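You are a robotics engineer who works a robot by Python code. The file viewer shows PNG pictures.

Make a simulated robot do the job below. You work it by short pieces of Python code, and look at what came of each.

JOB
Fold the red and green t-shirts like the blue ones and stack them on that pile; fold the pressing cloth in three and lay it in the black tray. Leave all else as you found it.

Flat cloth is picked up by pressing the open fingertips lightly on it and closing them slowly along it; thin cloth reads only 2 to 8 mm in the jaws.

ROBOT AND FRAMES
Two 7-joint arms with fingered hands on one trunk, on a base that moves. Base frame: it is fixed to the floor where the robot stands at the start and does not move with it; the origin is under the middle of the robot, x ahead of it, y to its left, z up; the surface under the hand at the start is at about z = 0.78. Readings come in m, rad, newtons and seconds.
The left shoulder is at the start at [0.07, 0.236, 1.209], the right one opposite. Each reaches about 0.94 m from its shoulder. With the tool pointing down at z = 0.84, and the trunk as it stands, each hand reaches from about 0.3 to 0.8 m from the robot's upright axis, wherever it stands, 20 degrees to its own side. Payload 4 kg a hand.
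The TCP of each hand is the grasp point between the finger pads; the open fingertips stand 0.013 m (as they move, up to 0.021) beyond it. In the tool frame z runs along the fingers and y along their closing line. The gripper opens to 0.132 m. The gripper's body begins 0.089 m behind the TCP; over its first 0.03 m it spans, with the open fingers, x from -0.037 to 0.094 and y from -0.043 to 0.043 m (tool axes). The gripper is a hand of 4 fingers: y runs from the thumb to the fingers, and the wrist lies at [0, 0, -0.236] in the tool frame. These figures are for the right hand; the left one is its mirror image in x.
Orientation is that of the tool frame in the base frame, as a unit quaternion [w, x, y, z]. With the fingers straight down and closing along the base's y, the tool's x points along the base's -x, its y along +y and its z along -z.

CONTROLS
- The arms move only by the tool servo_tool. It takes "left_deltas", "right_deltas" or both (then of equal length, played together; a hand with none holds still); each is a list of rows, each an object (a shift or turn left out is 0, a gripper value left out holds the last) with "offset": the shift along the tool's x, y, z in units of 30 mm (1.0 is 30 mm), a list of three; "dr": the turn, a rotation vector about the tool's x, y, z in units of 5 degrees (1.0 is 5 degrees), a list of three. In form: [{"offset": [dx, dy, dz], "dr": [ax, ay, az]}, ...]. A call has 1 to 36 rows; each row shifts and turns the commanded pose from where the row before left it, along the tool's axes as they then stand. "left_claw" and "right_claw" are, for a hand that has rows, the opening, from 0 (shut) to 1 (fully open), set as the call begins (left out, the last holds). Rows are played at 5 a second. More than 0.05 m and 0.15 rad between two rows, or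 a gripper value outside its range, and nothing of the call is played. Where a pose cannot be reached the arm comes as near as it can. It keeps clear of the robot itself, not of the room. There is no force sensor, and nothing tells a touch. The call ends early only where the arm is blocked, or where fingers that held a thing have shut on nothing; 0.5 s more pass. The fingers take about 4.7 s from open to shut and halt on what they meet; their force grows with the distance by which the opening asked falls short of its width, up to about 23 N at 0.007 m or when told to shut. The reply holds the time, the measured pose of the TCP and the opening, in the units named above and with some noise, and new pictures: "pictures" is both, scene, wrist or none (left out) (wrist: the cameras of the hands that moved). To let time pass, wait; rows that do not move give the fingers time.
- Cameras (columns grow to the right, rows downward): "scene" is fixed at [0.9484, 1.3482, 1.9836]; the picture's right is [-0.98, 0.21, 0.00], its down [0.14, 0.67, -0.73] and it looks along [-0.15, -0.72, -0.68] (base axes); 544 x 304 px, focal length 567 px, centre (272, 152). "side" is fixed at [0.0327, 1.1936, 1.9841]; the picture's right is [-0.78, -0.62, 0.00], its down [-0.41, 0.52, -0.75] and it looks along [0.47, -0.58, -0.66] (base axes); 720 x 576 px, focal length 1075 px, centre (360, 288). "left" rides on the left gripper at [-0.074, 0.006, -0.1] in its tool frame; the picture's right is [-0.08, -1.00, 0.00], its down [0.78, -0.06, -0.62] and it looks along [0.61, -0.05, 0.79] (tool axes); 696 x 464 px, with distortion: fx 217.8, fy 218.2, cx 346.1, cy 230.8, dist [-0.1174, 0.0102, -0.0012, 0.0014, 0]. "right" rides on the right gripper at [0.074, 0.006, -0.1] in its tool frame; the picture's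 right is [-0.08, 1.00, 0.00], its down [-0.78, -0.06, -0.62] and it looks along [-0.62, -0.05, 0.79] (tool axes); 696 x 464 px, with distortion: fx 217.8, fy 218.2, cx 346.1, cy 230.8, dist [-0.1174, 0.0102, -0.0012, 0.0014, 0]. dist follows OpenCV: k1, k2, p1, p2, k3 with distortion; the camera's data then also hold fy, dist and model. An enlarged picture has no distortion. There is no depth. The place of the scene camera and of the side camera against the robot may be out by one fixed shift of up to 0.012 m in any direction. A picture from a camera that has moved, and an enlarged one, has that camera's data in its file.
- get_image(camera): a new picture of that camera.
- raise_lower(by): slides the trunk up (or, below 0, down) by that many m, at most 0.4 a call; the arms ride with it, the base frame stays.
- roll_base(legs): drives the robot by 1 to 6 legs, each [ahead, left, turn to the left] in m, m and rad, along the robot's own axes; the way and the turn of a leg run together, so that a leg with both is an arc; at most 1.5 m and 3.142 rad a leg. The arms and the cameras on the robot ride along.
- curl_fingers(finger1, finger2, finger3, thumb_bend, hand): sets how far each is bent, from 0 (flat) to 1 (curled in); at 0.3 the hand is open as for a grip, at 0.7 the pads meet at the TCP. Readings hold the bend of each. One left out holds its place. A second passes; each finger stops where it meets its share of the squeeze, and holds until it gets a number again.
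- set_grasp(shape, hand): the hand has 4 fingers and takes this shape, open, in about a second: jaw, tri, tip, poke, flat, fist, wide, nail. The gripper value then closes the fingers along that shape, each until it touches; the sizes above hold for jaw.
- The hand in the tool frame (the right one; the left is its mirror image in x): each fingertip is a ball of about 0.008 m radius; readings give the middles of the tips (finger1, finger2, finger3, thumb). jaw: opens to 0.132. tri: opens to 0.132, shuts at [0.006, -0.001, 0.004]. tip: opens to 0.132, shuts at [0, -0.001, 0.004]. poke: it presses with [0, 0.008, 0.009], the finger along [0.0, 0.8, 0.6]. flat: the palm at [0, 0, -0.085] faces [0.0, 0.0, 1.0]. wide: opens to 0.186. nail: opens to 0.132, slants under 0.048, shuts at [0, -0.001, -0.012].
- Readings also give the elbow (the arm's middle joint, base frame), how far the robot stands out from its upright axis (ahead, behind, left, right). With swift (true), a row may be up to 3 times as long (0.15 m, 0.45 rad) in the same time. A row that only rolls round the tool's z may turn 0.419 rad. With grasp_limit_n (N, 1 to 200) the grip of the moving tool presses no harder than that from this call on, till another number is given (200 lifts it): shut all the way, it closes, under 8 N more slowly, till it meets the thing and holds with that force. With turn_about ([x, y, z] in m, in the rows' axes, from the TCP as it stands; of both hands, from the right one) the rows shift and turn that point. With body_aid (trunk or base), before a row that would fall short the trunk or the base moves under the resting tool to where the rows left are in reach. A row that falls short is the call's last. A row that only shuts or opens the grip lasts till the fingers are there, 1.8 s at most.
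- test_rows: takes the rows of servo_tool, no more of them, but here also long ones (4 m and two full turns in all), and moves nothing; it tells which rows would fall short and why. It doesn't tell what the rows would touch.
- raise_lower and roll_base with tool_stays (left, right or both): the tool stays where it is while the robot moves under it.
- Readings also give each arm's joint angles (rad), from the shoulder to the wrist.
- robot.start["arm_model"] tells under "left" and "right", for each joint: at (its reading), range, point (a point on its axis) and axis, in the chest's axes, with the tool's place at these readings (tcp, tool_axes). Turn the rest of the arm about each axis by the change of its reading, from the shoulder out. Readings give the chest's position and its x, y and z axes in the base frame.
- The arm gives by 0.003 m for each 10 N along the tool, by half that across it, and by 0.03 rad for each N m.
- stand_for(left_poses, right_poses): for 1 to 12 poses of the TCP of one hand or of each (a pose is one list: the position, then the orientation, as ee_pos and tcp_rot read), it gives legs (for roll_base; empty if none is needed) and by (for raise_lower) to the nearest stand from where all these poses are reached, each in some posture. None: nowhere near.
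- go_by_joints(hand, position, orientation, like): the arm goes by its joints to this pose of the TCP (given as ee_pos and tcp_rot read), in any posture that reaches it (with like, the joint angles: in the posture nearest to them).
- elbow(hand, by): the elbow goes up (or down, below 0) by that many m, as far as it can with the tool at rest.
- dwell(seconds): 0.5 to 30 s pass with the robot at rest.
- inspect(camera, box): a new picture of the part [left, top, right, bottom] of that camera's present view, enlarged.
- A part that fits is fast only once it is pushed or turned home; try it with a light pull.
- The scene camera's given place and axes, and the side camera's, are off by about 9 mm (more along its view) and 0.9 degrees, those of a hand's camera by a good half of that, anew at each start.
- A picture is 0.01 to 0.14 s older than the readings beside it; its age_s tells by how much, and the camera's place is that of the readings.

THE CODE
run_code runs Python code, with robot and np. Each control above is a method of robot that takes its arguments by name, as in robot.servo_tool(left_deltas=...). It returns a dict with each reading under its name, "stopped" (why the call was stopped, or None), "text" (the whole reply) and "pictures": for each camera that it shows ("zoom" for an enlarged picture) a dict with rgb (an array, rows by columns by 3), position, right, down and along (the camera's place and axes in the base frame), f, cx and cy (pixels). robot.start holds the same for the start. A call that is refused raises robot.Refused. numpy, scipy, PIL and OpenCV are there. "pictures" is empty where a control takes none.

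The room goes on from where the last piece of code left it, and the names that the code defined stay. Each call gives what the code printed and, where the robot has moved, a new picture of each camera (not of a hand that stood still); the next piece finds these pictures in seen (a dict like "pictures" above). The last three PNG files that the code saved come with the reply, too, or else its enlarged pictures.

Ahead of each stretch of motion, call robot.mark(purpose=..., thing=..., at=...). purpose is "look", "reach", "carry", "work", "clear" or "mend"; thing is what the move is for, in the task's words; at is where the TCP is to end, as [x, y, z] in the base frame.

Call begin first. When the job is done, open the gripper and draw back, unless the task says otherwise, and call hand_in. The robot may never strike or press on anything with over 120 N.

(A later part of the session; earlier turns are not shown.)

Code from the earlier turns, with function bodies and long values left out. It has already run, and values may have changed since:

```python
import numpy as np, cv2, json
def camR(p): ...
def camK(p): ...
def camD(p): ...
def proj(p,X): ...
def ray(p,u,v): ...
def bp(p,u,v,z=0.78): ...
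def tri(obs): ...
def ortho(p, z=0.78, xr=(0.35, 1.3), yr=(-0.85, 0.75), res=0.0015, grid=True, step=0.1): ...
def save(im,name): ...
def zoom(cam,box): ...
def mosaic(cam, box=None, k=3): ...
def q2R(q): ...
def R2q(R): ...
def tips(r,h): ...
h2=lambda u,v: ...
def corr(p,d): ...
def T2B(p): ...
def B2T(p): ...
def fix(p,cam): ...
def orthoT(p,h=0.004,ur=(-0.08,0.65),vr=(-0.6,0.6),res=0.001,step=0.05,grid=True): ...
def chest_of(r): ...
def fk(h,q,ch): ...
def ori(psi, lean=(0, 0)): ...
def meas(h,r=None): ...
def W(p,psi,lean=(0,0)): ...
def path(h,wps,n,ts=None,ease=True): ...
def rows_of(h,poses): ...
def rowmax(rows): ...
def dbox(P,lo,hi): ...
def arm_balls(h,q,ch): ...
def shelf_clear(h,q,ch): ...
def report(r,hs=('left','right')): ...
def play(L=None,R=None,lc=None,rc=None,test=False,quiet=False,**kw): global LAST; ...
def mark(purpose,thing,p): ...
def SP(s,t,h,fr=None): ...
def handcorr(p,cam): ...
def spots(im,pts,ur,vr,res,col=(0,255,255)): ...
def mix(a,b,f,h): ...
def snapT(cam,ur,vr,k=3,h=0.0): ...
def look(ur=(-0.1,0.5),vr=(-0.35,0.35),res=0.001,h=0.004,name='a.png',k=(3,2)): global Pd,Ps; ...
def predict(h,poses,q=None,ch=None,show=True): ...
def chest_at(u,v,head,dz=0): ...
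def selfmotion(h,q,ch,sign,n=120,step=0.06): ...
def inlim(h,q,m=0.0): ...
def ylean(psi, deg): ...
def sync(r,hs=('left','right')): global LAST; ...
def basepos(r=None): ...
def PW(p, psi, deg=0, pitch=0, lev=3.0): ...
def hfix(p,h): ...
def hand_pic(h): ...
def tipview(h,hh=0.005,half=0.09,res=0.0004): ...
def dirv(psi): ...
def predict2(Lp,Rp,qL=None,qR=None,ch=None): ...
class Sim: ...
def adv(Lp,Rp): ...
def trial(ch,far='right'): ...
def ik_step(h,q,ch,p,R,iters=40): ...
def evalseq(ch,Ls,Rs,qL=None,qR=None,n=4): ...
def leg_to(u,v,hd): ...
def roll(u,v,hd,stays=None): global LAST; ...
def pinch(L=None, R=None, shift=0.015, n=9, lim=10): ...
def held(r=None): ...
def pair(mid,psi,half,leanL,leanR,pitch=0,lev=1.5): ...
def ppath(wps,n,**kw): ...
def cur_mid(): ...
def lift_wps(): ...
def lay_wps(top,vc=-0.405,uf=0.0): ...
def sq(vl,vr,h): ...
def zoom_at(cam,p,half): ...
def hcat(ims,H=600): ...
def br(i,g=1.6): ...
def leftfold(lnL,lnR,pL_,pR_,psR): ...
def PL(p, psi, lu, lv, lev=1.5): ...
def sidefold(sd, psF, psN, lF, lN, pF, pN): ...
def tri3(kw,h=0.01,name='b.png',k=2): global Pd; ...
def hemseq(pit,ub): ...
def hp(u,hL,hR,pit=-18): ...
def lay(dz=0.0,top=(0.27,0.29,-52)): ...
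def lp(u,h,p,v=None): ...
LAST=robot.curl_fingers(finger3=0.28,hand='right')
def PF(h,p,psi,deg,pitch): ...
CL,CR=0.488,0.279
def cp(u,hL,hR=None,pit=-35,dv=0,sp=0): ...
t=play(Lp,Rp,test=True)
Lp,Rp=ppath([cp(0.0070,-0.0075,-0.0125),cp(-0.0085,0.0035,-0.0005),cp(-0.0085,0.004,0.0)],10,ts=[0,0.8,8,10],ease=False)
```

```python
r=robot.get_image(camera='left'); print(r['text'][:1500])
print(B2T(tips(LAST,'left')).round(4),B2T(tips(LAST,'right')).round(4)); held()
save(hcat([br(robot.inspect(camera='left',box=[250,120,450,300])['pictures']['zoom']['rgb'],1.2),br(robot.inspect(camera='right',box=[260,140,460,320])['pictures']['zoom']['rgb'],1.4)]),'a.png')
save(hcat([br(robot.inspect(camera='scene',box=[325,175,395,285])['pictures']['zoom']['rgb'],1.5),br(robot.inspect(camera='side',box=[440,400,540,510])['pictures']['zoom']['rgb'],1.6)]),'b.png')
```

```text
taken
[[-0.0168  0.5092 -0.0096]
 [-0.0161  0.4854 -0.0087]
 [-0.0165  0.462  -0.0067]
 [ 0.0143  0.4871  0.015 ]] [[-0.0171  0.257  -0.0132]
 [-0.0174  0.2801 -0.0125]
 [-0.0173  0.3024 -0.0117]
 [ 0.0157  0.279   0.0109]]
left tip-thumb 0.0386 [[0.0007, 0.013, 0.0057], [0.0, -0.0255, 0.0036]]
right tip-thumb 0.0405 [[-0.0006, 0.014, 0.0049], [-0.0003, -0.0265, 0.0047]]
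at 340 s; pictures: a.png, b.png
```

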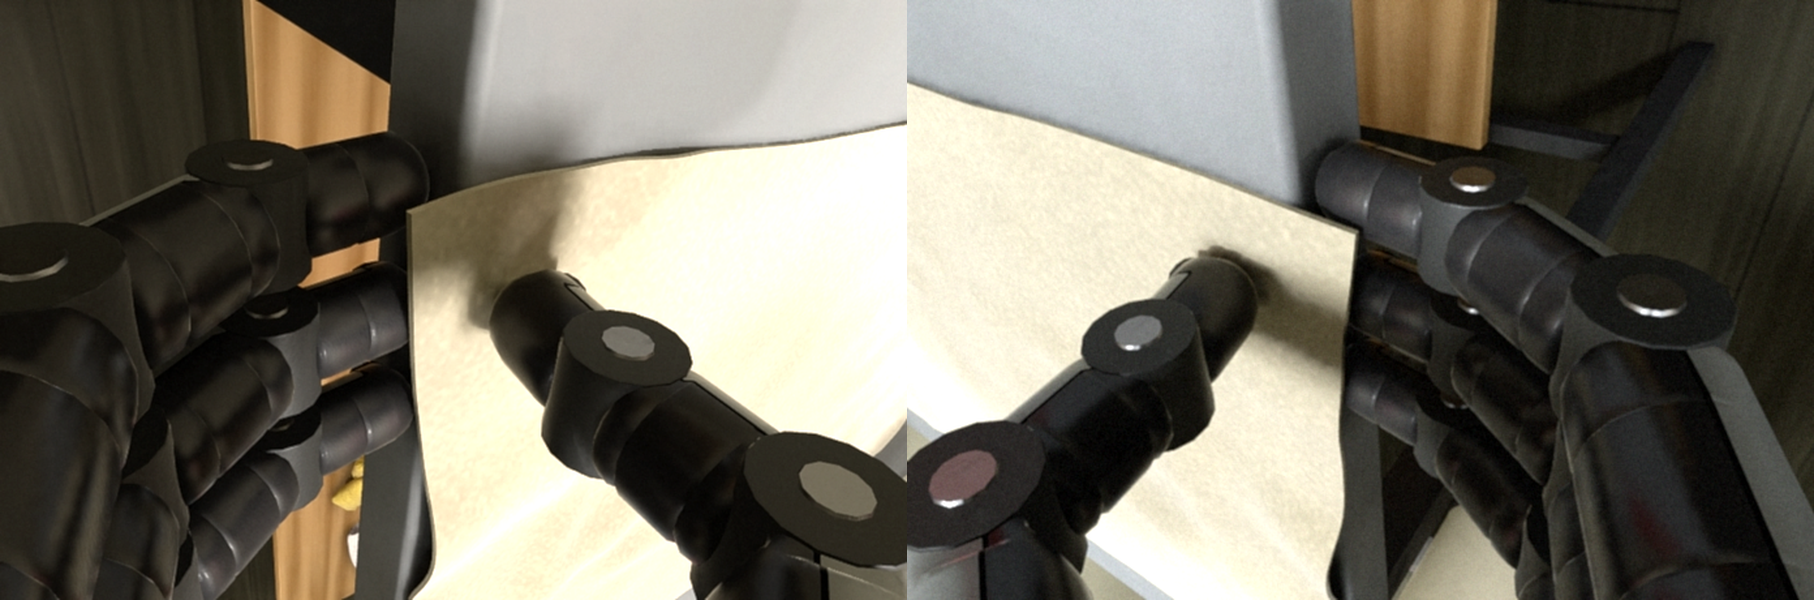

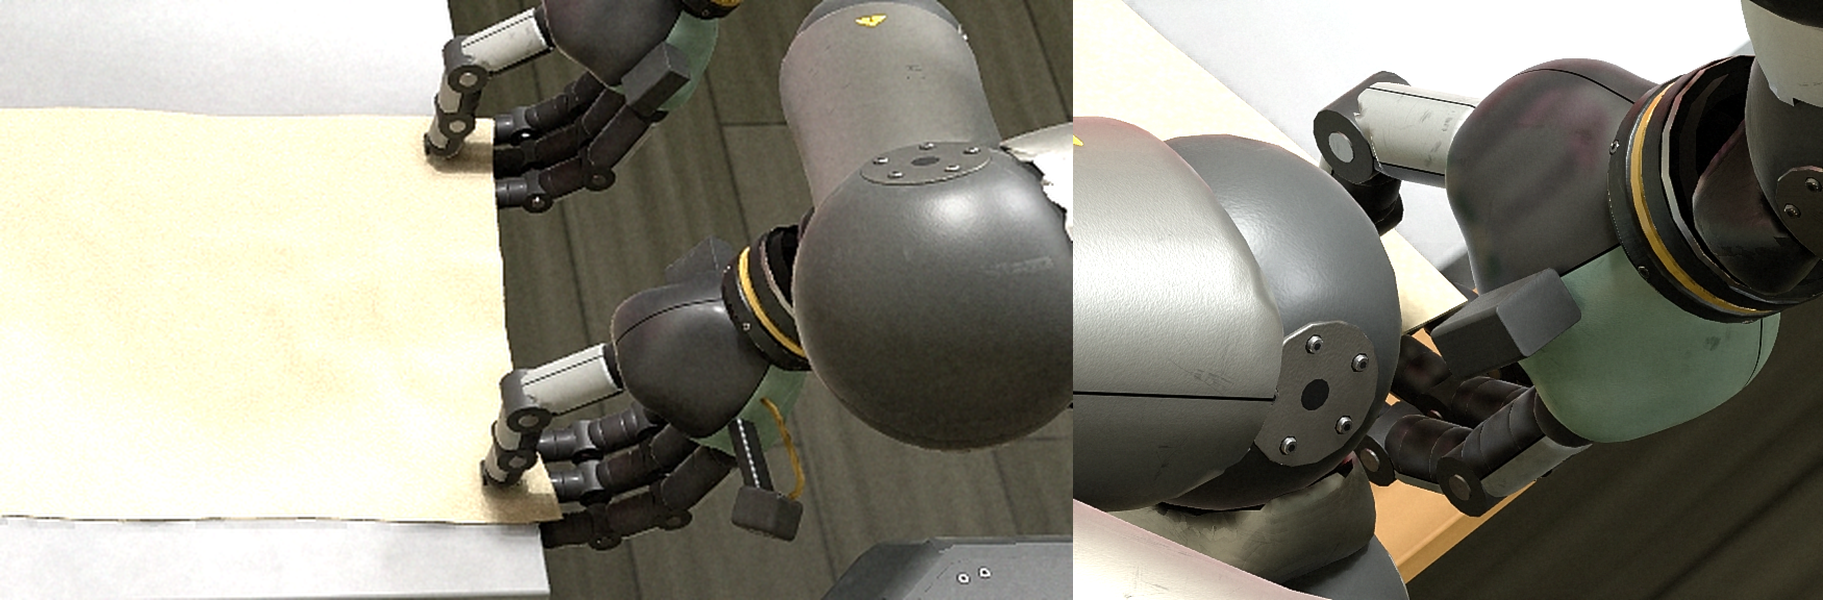

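```python
mark('mend','pressing cloth near corners',[-0.01,0.385,0.004])
Lp,Rp=ppath([cp(-0.008,-0.001,-0.005),cp(-0.020,-0.0015,-0.0055)],4,ts=[0,1,4],ease=False)
r=play(Lp,Rp,lc=0.026,rc=0.026)
print(B2T(tips(LAST,'left')).round(4),B2T(tips(LAST,'right')).round(4))
save(hcat([br(robot.inspect(camera='left',box=[250,120,450,300])['pictures']['zoom']['rgb'],1.2),br(robot.inspect(camera='right',box=[260,140,460,320])['pictures']['zoom']['rgb'],1.4)]),'a.png')
```

```text
left tcp [-0.0227  0.4879  0.0027] err [ 0.5 -0.2  1.3] 0.5deg gap 0.0282 tips h [-14.2 -13.9 -13.5  14.2] shelf 0.328
    q [1.566, 0.326, -2.201, 2.218, -1.22, -0.972, 0.354] elbow [-0.063  0.707  0.411]
right tcp [-0.023   0.2789 -0.0001] err [0.3 0.  2.5] 0.4deg gap 0.028 tips h [-17.  -15.7 -15.8  10.7] shelf 0.294
    q [1.557, 0.34, -2.203, 2.217, -1.204, -0.986, 0.319] elbow [-0.066  0.057  0.408]
[[-0.0377  0.5105 -0.0142]
 [-0.0373  0.4871 -0.0139]
 [-0.0369  0.4639 -0.0135]
 [-0.0012  0.4883  0.0142]] [[-0.0371  0.2566 -0.017 ]
 [-0.0372  0.2792 -0.0157]
 [-0.0368  0.3034 -0.0158]
 [-0.0017  0.2796  0.0107]]
at 341 s; pictures: scene, right, left, side, a.png
```

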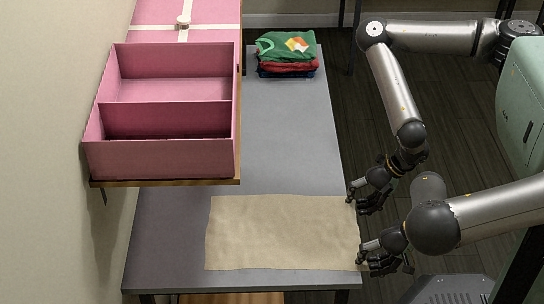

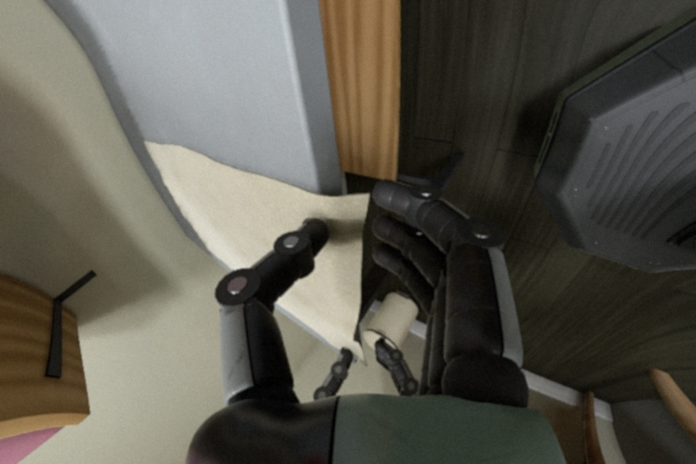

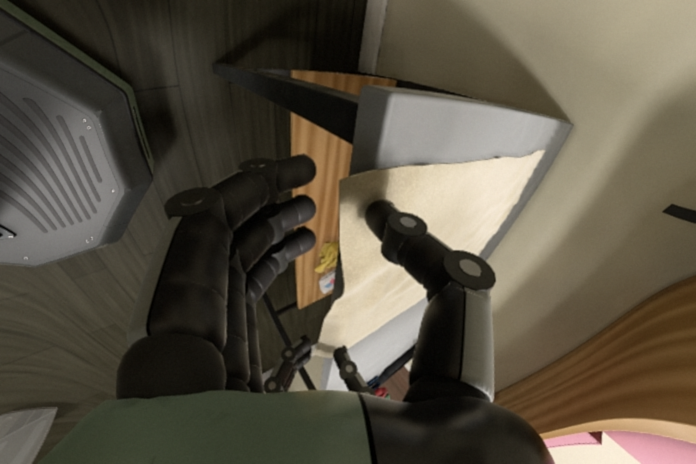

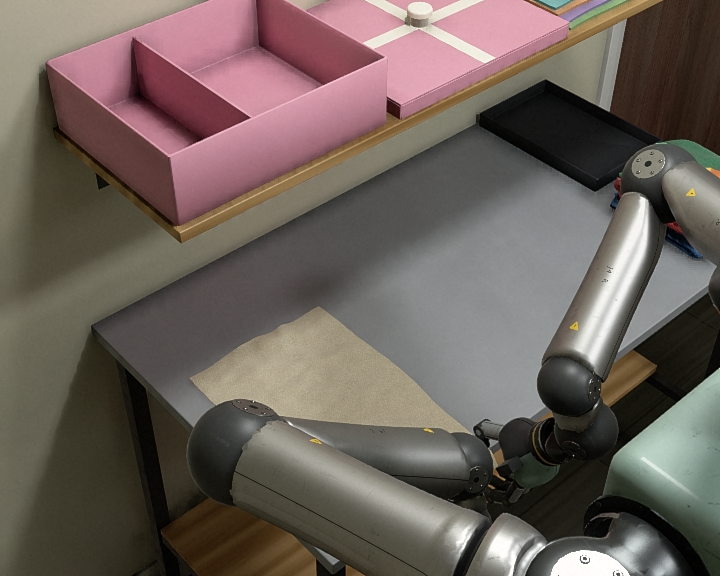

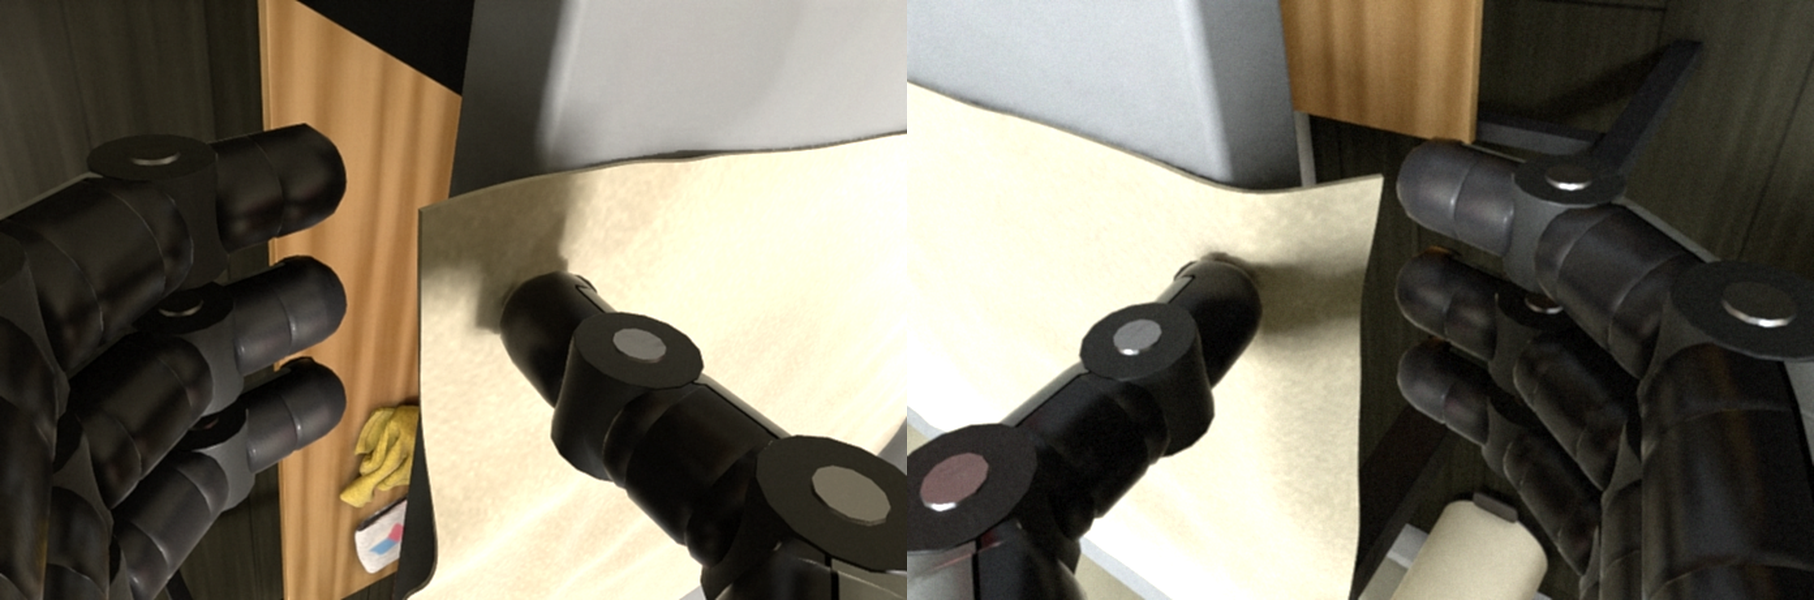

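```python
def thumb_pose(ut,hT,half,pit,dR=-0.0035):
    a=np.radians(-pit); u=ut-half*np.cos(a); h=hT-half*np.sin(a)
    return cp(u,h,h+dR,pit)
mark('work','pressing cloth first fold',[-0.012,0.385,0.006])
Lp,Rp=ppath([thumb_pose(-0.002,0.0135,0.018,-42),thumb_pose(-0.005,0.0145,0.009,-40),thumb_pose(-0.007,0.016,0.009,-38)],8,ts=[0,2,5.5,8],ease=False)
t=play(Lp,Rp,test=True)
assert 'every row' in t['text']
r=play(Lp,Rp,lc=0,rc=0,grasp_limit_n=14); held()
mark('work','pressing cloth first fold',[-0.08,0.385,0.06])
Lp,Rp=ppath([cp(-0.030,0.022,None,-33),cp(-0.080,0.06,None,-16)],7,ts=[0,1,3.5])
t=play(Lp,Rp,test=True)
assert 'every row' in t['text']
r=play(Lp,Rp); held()
look(ur=(-0.12,0.4),vr=(0.17,0.6),res=0.0007,h=0.002)
```

```text
[array([0.003, 0.061]), array([0.003, 0.061])]
every row is in reach
left fingertips at the last pose, as now bent (base frame): [[0.529, 0.561, 0.773], [0.525, 0.538, 0.774], [0.521, 0.516, 0.774], [0.559, 0.534, 0.803]]
right fingertips at the last pose, as now bent (base frame): [[0.488, 0.31, 0.77], [0.492, 0.333, 0.771], [0.495, 0.356, 0.771], [0.524, 0.327, 0.799]]
left tcp [-0.0172  0.4877  0.0127] err [ 0.3 -0.3 -0.5] 0.2deg gap 0.0004 tips h [ 7.2  7.   8.3 21.7] shelf 0.313
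    q [1.62, 0.25, -2.257, 2.232, -1.26, -0.984, 0.48] elbow [-0.057  0.683  0.428]
right tcp [-0.0173  0.2788  0.0098] err [ 0.2 -0.1  0.1] 0.1deg gap 0.0036 tips h [ 9.   5.1 11.7 17.7] shelf 0.290
    q [1.581, 0.298, -2.225, 2.229, -1.262, -1.016, 0.422] elbow [-0.062  0.071  0.415]
left tip-thumb 0.0198 [[-0.0003, 0.0009, 0.0065], [0.0004, -0.0186, 0.0031]]
right tip-thumb 0.0170 [[0.0001, 0.0012, 0.005], [0.0001, -0.0156, 0.0021]]
[array([0.018, 0.084]), array([0.018, 0.084])]
every row is in reach
left fingertips at the last pose, as now bent (base frame): [[0.479, 0.569, 0.835], [0.475, 0.547, 0.835], [0.471, 0.524, 0.836], [0.492, 0.544, 0.842]]
right fingertips at the last pose, as now bent (base frame): [[0.442, 0.318, 0.836], [0.441, 0.341, 0.833], [0.449, 0.363, 0.838], [0.457, 0.338, 0.841]]
left tcp [-0.0831  0.4884  0.0642] err [-0.9  0.3  0.4] 0.3deg gap 0.0 tips h [64.1 56.5 63.5 63.8] shelf 0.357
    q [1.782, 0.412, -2.054, 2.386, -1.222, -0.426, 0.349] elbow [-0.075  0.734  0.487]
right tcp [-0.0822  0.2789  0.0604] err [-0.1  0.   0.1] 0.2deg gap 0.0002 tips h [59.5 54.  60.9 62.4] shelf 0.313
    q [1.751, 0.438, -2.035, 2.377, -1.237, -0.435, 0.318] elbow [-0.077  0.028  0.477]
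left tip-thumb 0.0152 [[0.0, 0.0055, 0.0064], [-0.0001, -0.0093, 0.0031]]
right tip-thumb 0.0173 [[0.0001, 0.0031, 0.0058], [0.0002, -0.0137, 0.0018]]
at 345 s; pictures: scene, right, left, side, a.png
```

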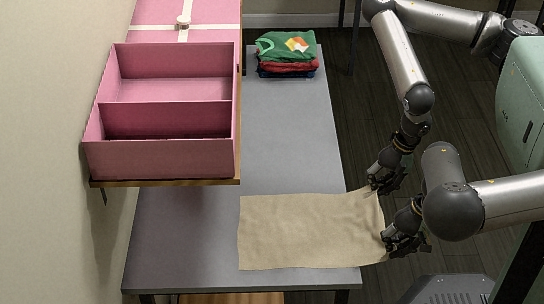

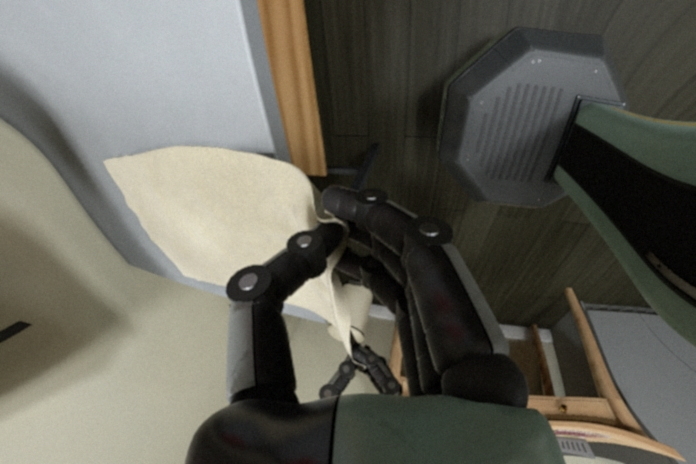

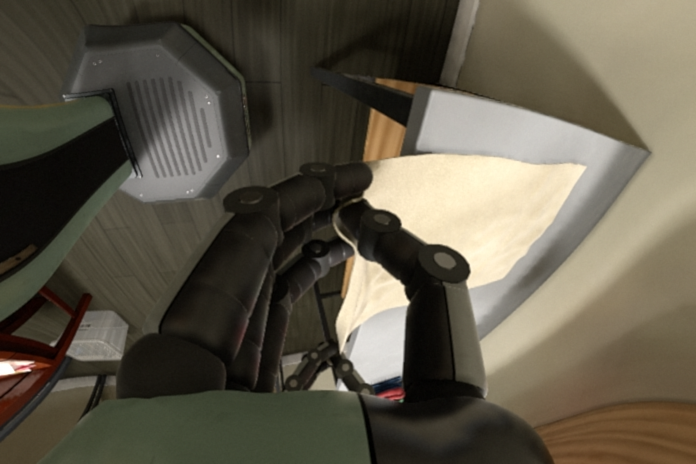

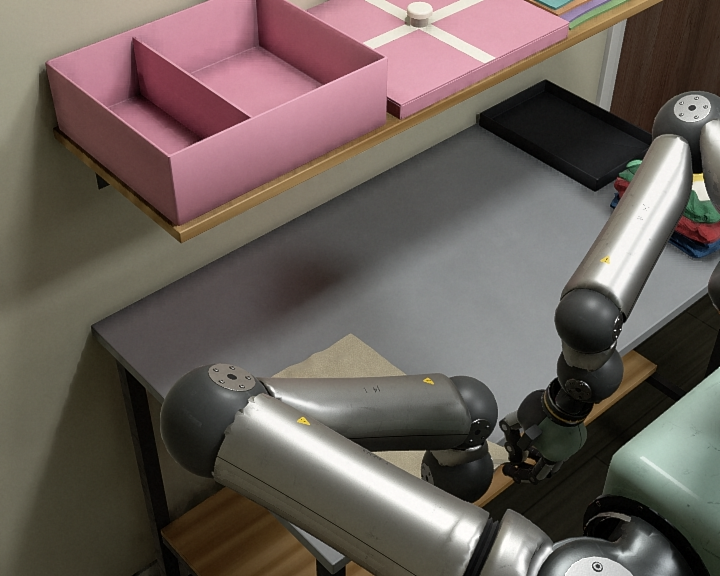

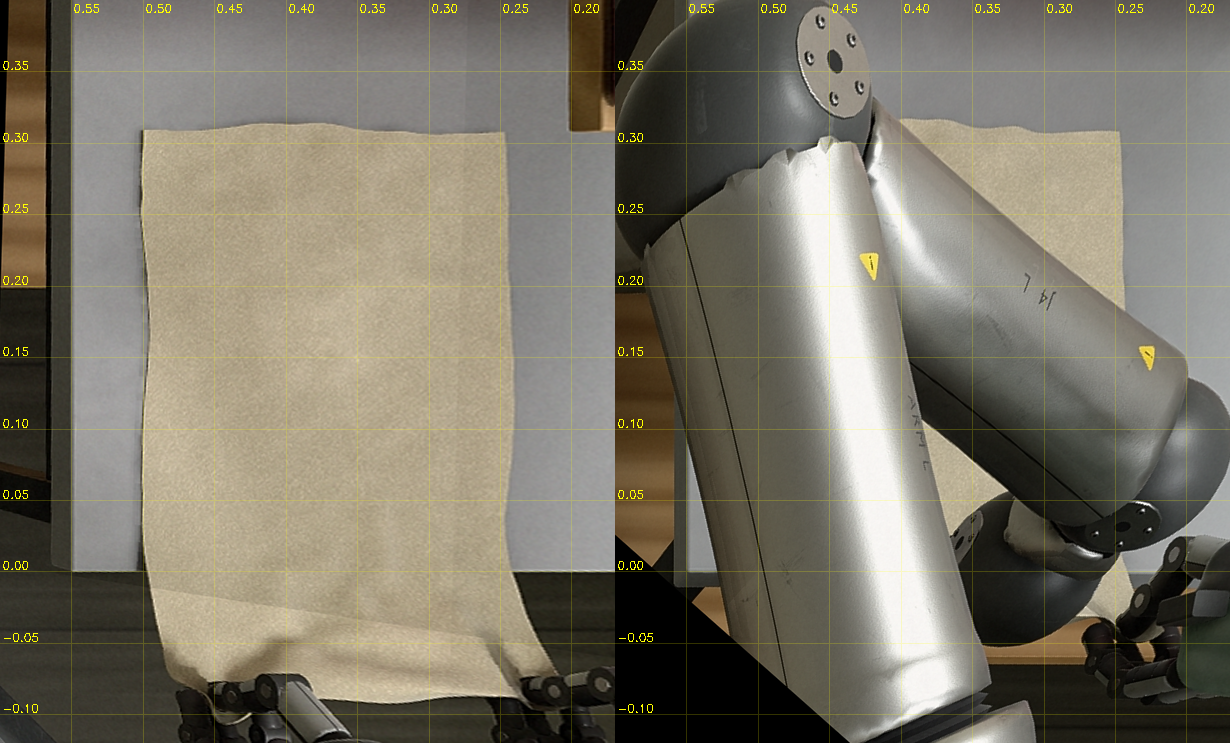

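```python
mark('work','pressing cloth first fold',[0.12,0.373,0.025])
wps=[cp(-0.077,0.084,None,-12,-0.002),cp(-0.035,0.109,None,-6,-0.006),cp(0.022,0.110,None,-1,-0.009),cp(0.082,0.084,None,3,-0.011),cp(0.114,0.044,None,6,-0.012),cp(0.120,0.026,None,7,-0.012)]
Lp,Rp=ppath(wps,16)
predict2(Lp,Rp)
t=play(Lp,Rp,test=True)
assert 'every row' in t['text']
r=play(Lp,Rp); held()
kw=dict(ur=(-0.05,0.35),vr=(0.2,0.56),res=0.0007)
Ps=snapT('scene',kw['ur'],kw['vr'],3)
save(np.hstack([orthoT(Ps,0.003,**kw),orthoT(hand_pic('left'),0.003,**kw),br(orthoT(hand_pic('right'),0.003,**kw),1.2)]),'a.png')
```

```text
arm-arm 0.072 @1 | shelf L 0.111 @16 R 0.109 @16 | ikerr 0.000 0.000 [ 1.67  0.18 -2.12  1.17 -1.14  0.41 -0.54] [ 1.66  0.23 -2.1   1.19 -1.16  0.38 -0.59]
[array([0.022, 0.045]), array([0.022, 0.045])]
every row is in reach
left fingertips at the last pose, as now bent (base frame): [[0.682, 0.525, 0.804], [0.666, 0.504, 0.801], [0.673, 0.479, 0.805], [0.681, 0.501, 0.803]]
right fingertips at the last pose, as now bent (base frame): [[0.641, 0.273, 0.801], [0.634, 0.298, 0.799], [0.647, 0.319, 0.803], [0.651, 0.295, 0.801]]
left tcp [0.1197 0.4762 0.0306] err [0.2 0.  0.3] 0.3deg gap 0.0 tips h [27.5 24.9 27.3 27. ] shelf 0.114
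    q [1.679, 0.192, -2.108, 1.208, -1.143, 0.396, -0.527] elbow [-0.055  0.66   0.454]
right tcp [0.1192 0.2677 0.0265] err [-0.4  0.8 -0.3] 0.3deg gap 0.0 tips h [22.7 21.1 24.5 22.6] shelf 0.112
    q [1.662, 0.255, -2.08, 1.229, -1.168, 0.356, -0.579] elbow [-0.058  0.089  0.448]
left tip-thumb 0.0145 [[0.0, 0.0055, 0.0064], [0.0005, -0.0085, 0.0026]]
right tip-thumb 0.0164 [[0.0001, 0.0031, 0.0058], [0.0, -0.0129, 0.0024]]
at 349 s; pictures: scene, right, left, side, a.png
```

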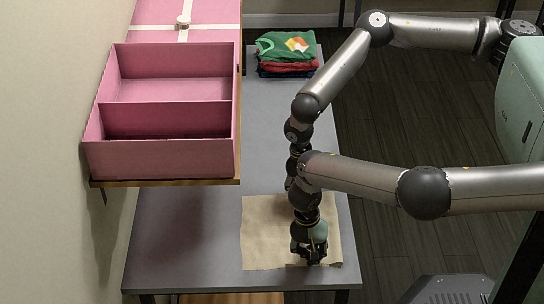

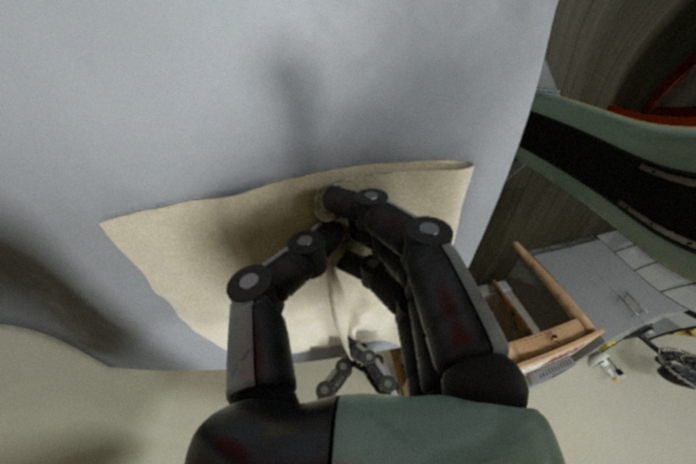

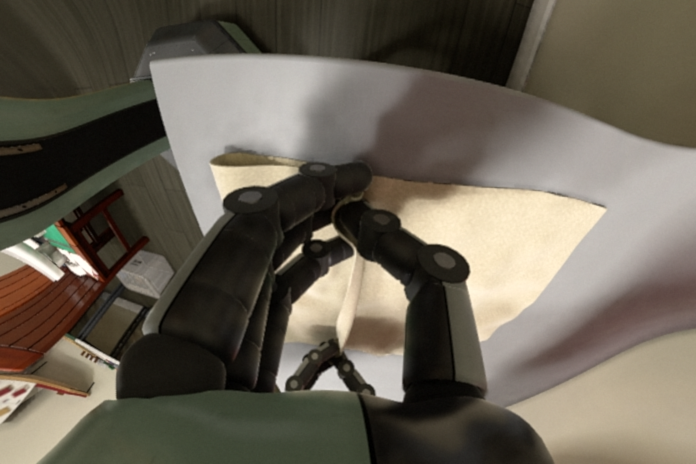

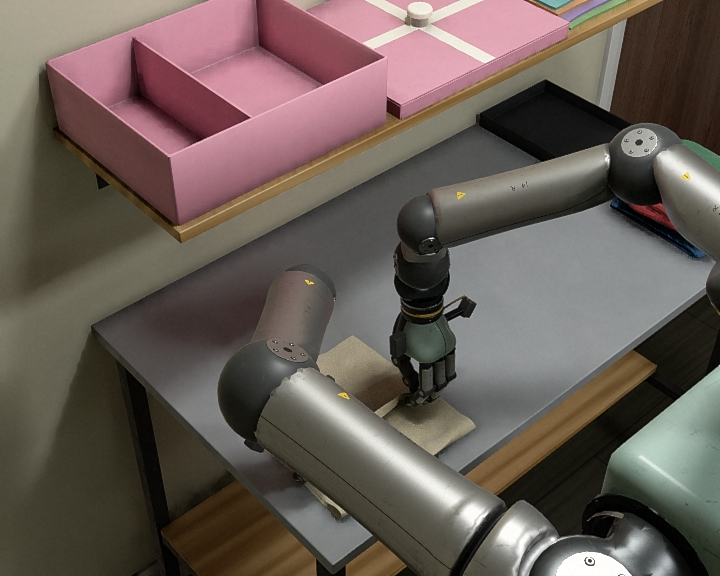

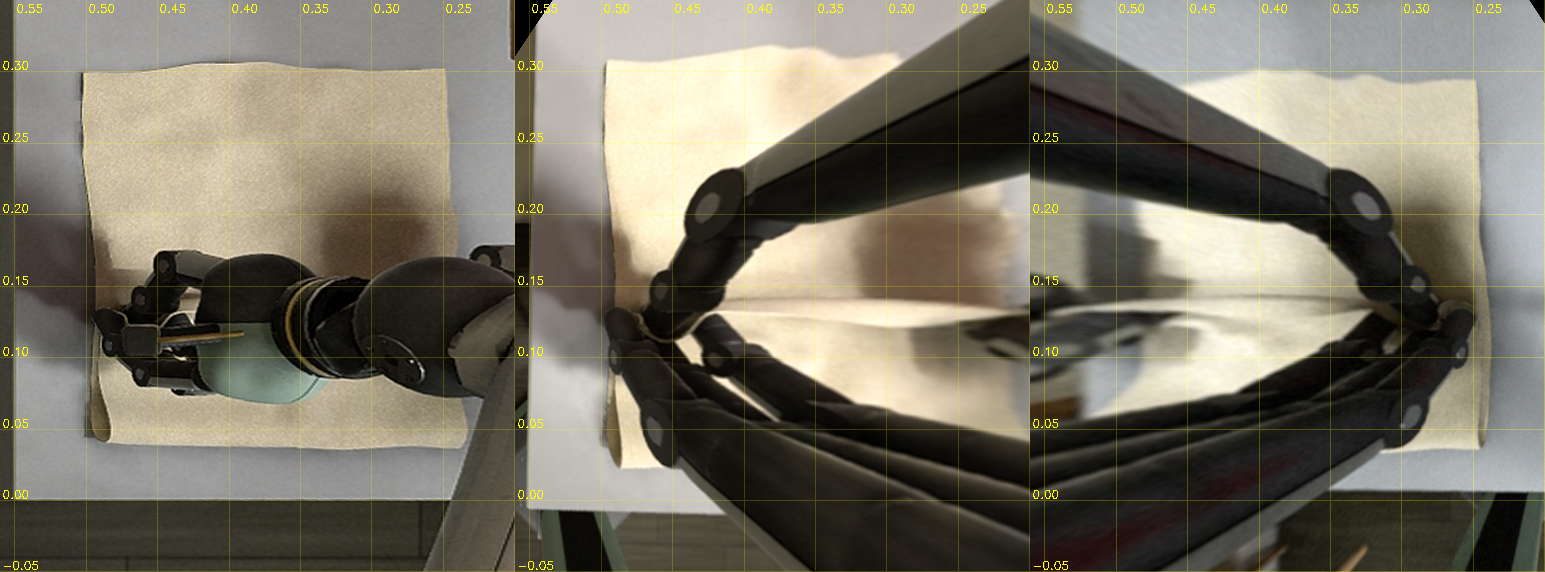

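```python
kw=dict(ur=(-0.03,0.33),vr=(0.21,0.54),res=0.0005)
Ps=snapT('scene',kw['ur'],kw['vr'],3); Pd=snapT('side',kw['ur'],kw['vr'],2)
save(np.hstack([orthoT(Ps,0.004,**kw),orthoT(Pd,0.004,**kw)]),'a.png')
save(br(robot.inspect(camera='scene',box=[280,225,360,280])['pictures']['zoom']['rgb'],1.1),'b.png')
```

```text
at 349 s; pictures: a.png, b.png
```

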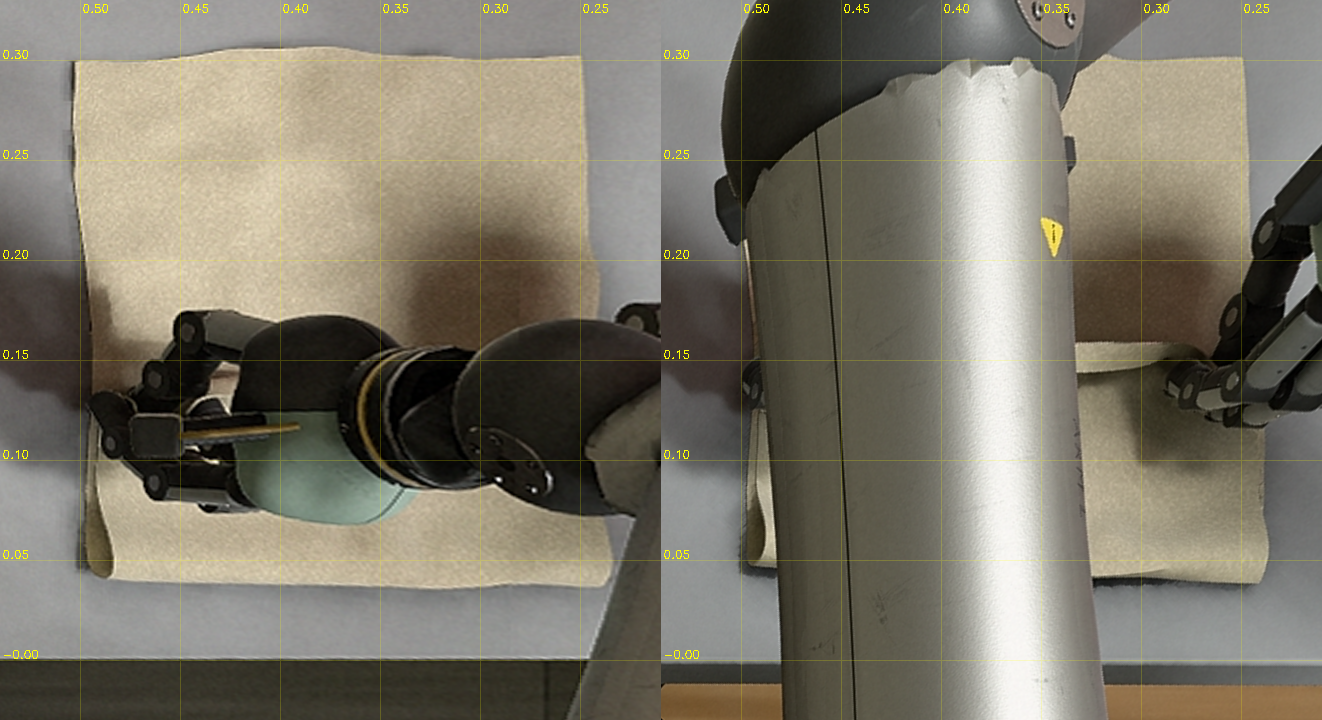

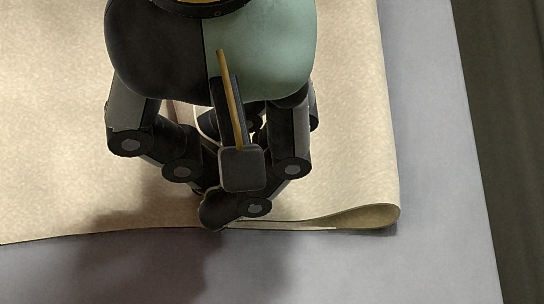

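```python
mark('mend','pressing cloth first fold',[0.08,0.373,0.026])
wps=[cp(0.098,0.066,None,5,-0.012),cp(0.055,0.090,None,2,-0.012),cp(0.028,0.090,None,1,-0.012),cp(0.043,0.076,None,3,-0.012),cp(0.071,0.044,None,6,-0.012),cp(0.079,0.026,None,7,-0.012)]
Lp,Rp=ppath(wps,15,ts=[0,1.3,2.6,3.6,4.5,5.8,6.5])
predict2(Lp,Rp)
t=play(Lp,Rp,test=True)
assert 'every row' in t['text']
r=play(Lp,Rp); held()
Ps=snapT('scene',kw['ur'],kw['vr'],3); Pd=snapT('side',kw['ur'],kw['vr'],2)
save(np.hstack([orthoT(Ps,0.004,**kw),orthoT(Pd,0.004,**kw)]),'a.png')
save(br(robot.inspect(camera='scene',box=[280,225,360,280])['pictures']['zoom']['rgb'],1.1),'b.png')
```

```text
arm-arm 0.073 @15 | shelf L 0.113 @1 R 0.110 @1 | ikerr 0.000 0.000 [ 1.68  0.27 -2.07  1.4  -1.14  0.31 -0.43] [ 1.67  0.33 -2.05  1.42 -1.17  0.28 -0.48]
[array([0.021, 0.02 ]), array([0.021, 0.02 ])]
every row is in reach
left fingertips at the last pose, as now bent (base frame): [[0.641, 0.531, 0.804], [0.625, 0.51, 0.801], [0.633, 0.486, 0.805], [0.639, 0.508, 0.803]]
right fingertips at the last pose, as now bent (base frame): [[0.6, 0.279, 0.801], [0.594, 0.304, 0.799], [0.607, 0.325, 0.803], [0.61, 0.301, 0.801]]
left tcp [0.0777 0.4764 0.0299] err [-0.8  0.3 -0.4] 0.2deg gap 0.0 tips h [26.8 24.2 26.5 26.3] shelf 0.149
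    q [1.688, 0.279, -2.063, 1.422, -1.147, 0.3, -0.417] elbow [-0.059  0.689  0.457]
right tcp [0.0779 0.2672 0.027 ] err [-0.6  0.4  0.2] 0.1deg gap 0.0 tips h [23.3 21.6 25.  23. ] shelf 0.148
    q [1.672, 0.342, -2.042, 1.442, -1.168, 0.271, -0.475] elbow [-0.065  0.059  0.451]
left tip-thumb 0.0145 [[0.0, 0.0055, 0.0064], [0.0005, -0.0085, 0.0026]]
right tip-thumb 0.0164 [[0.0001, 0.0031, 0.0058], [0.0, -0.0129, 0.0024]]
at 353 s; pictures: scene, right, left, side, a.png, b.png
```

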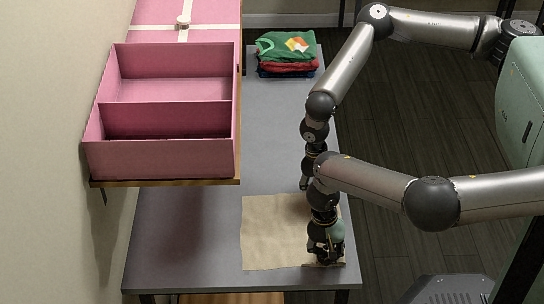

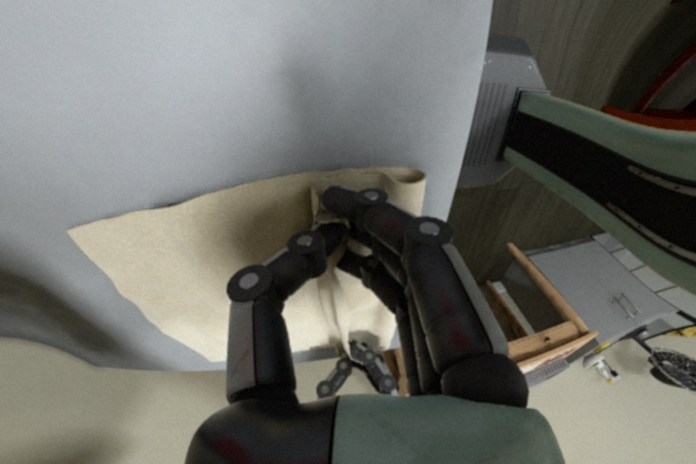

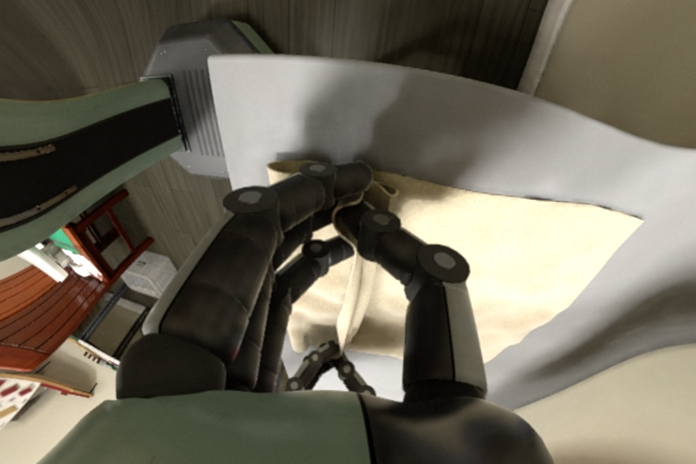

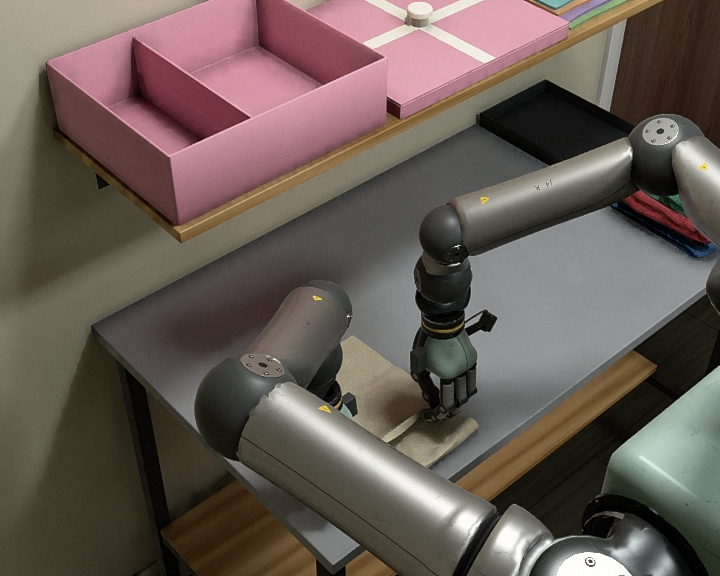

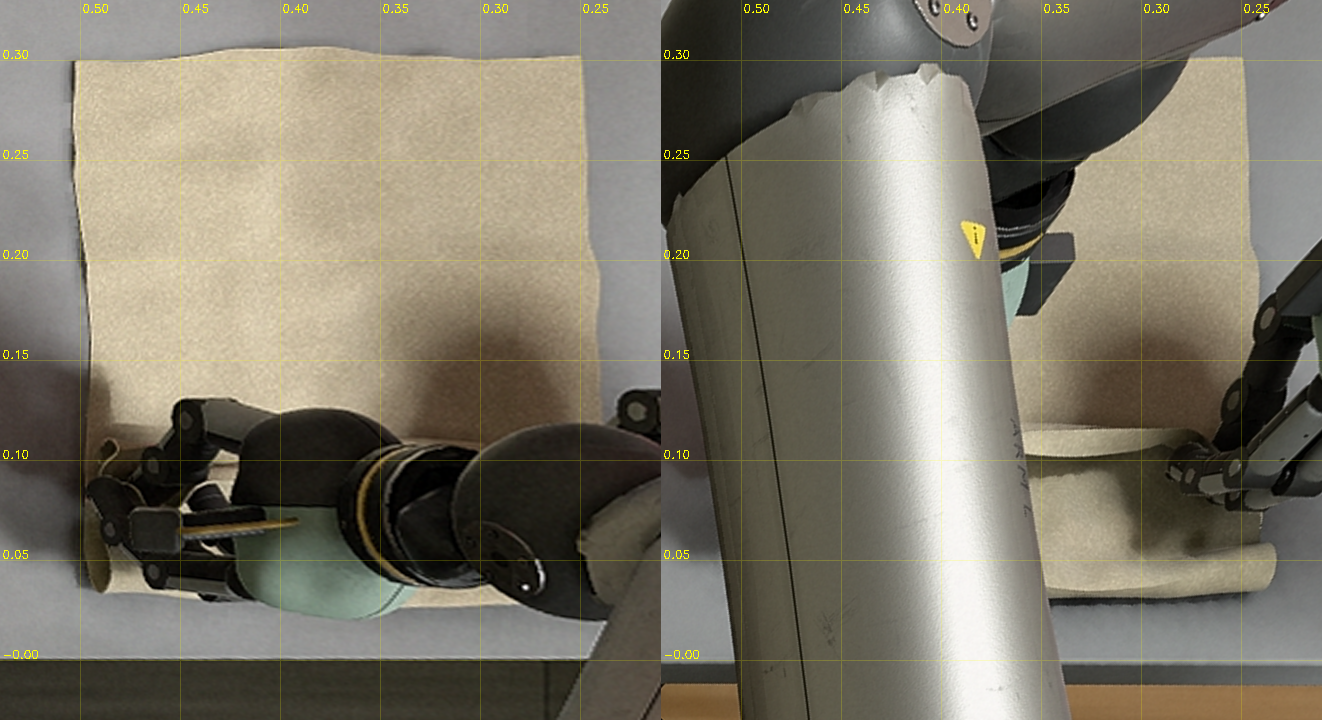

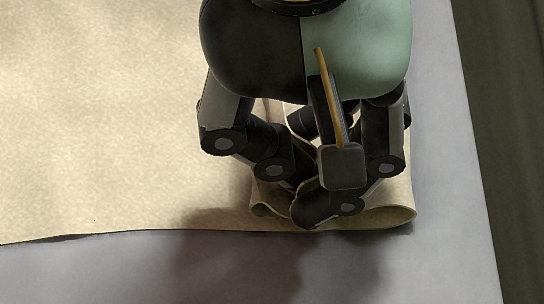

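```python
mark('mend','pressing cloth first fold',[0.104,0.373,0.026])
wps=[cp(0.052,0.088,None,3,-0.012),cp(0.016,0.128,None,0,-0.012),cp(0.026,0.102,None,1,-0.012),cp(0.041,0.078,None,3,-0.012),cp(0.082,0.044,None,6,-0.012),cp(0.104,0.027,None,7,-0.012)]
Lp,Rp=ppath(wps,20,ts=[0,1.3,2.8,4.0,5.0,6.3,7.2])
predict2(Lp,Rp)
t=play(Lp,Rp,test=True)
assert 'every row' in t['text']
r=play(Lp,Rp); held()
Ps=snapT('scene',kw['ur'],kw['vr'],3); Pd=snapT('side',kw['ur'],kw['vr'],2)
save(np.hstack([orthoT(Ps,0.004,**kw),orthoT(Pd,0.004,**kw)]),'a.png')
save(br(robot.inspect(camera='scene',box=[280,225,360,280])['pictures']['zoom']['rgb'],1.1),'b.png')
```

```text
arm-arm 0.073 @20 | shelf L 0.124 @20 R 0.122 @20 | ikerr 0.000 0.000 [ 1.68  0.22 -2.09  1.27 -1.15  0.36 -0.5 ] [ 1.66  0.28 -2.06  1.29 -1.18  0.33 -0.55]
[array([0.022, 0.022]), array([0.022, 0.022])]
every row is in reach
left fingertips at the last pose, as now bent (base frame): [[0.666, 0.527, 0.805], [0.65, 0.507, 0.802], [0.658, 0.482, 0.806], [0.664, 0.504, 0.804]]
right fingertips at the last pose, as now bent (base frame): [[0.625, 0.275, 0.802], [0.618, 0.3, 0.8], [0.631, 0.321, 0.804], [0.635, 0.297, 0.802]]
left tcp [0.1033 0.4767 0.0313] err [-0.2  0.6  0. ] 0.2deg gap 0.0 tips h [28.3 25.6 27.9 27.7] shelf 0.128
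    q [1.684, 0.227, -2.087, 1.295, -1.15, 0.354, -0.485] elbow [-0.056  0.672  0.456]
right tcp [0.1032 0.2674 0.0282] err [-0.3  0.6  0.4] 0.1deg gap 0.0 tips h [24.4 22.8 26.2 24.2] shelf 0.126
    q [1.681, 0.284, -2.087, 1.318, -1.152, 0.342, -0.527] elbow [-0.06   0.078  0.454]
left tip-thumb 0.0145 [[0.0, 0.0055, 0.0064], [0.0005, -0.0085, 0.0026]]
right tip-thumb 0.0164 [[0.0001, 0.0031, 0.0058], [0.0, -0.0129, 0.0024]]
at 357 s; pictures: scene, right, left, side, a.png, b.png
```

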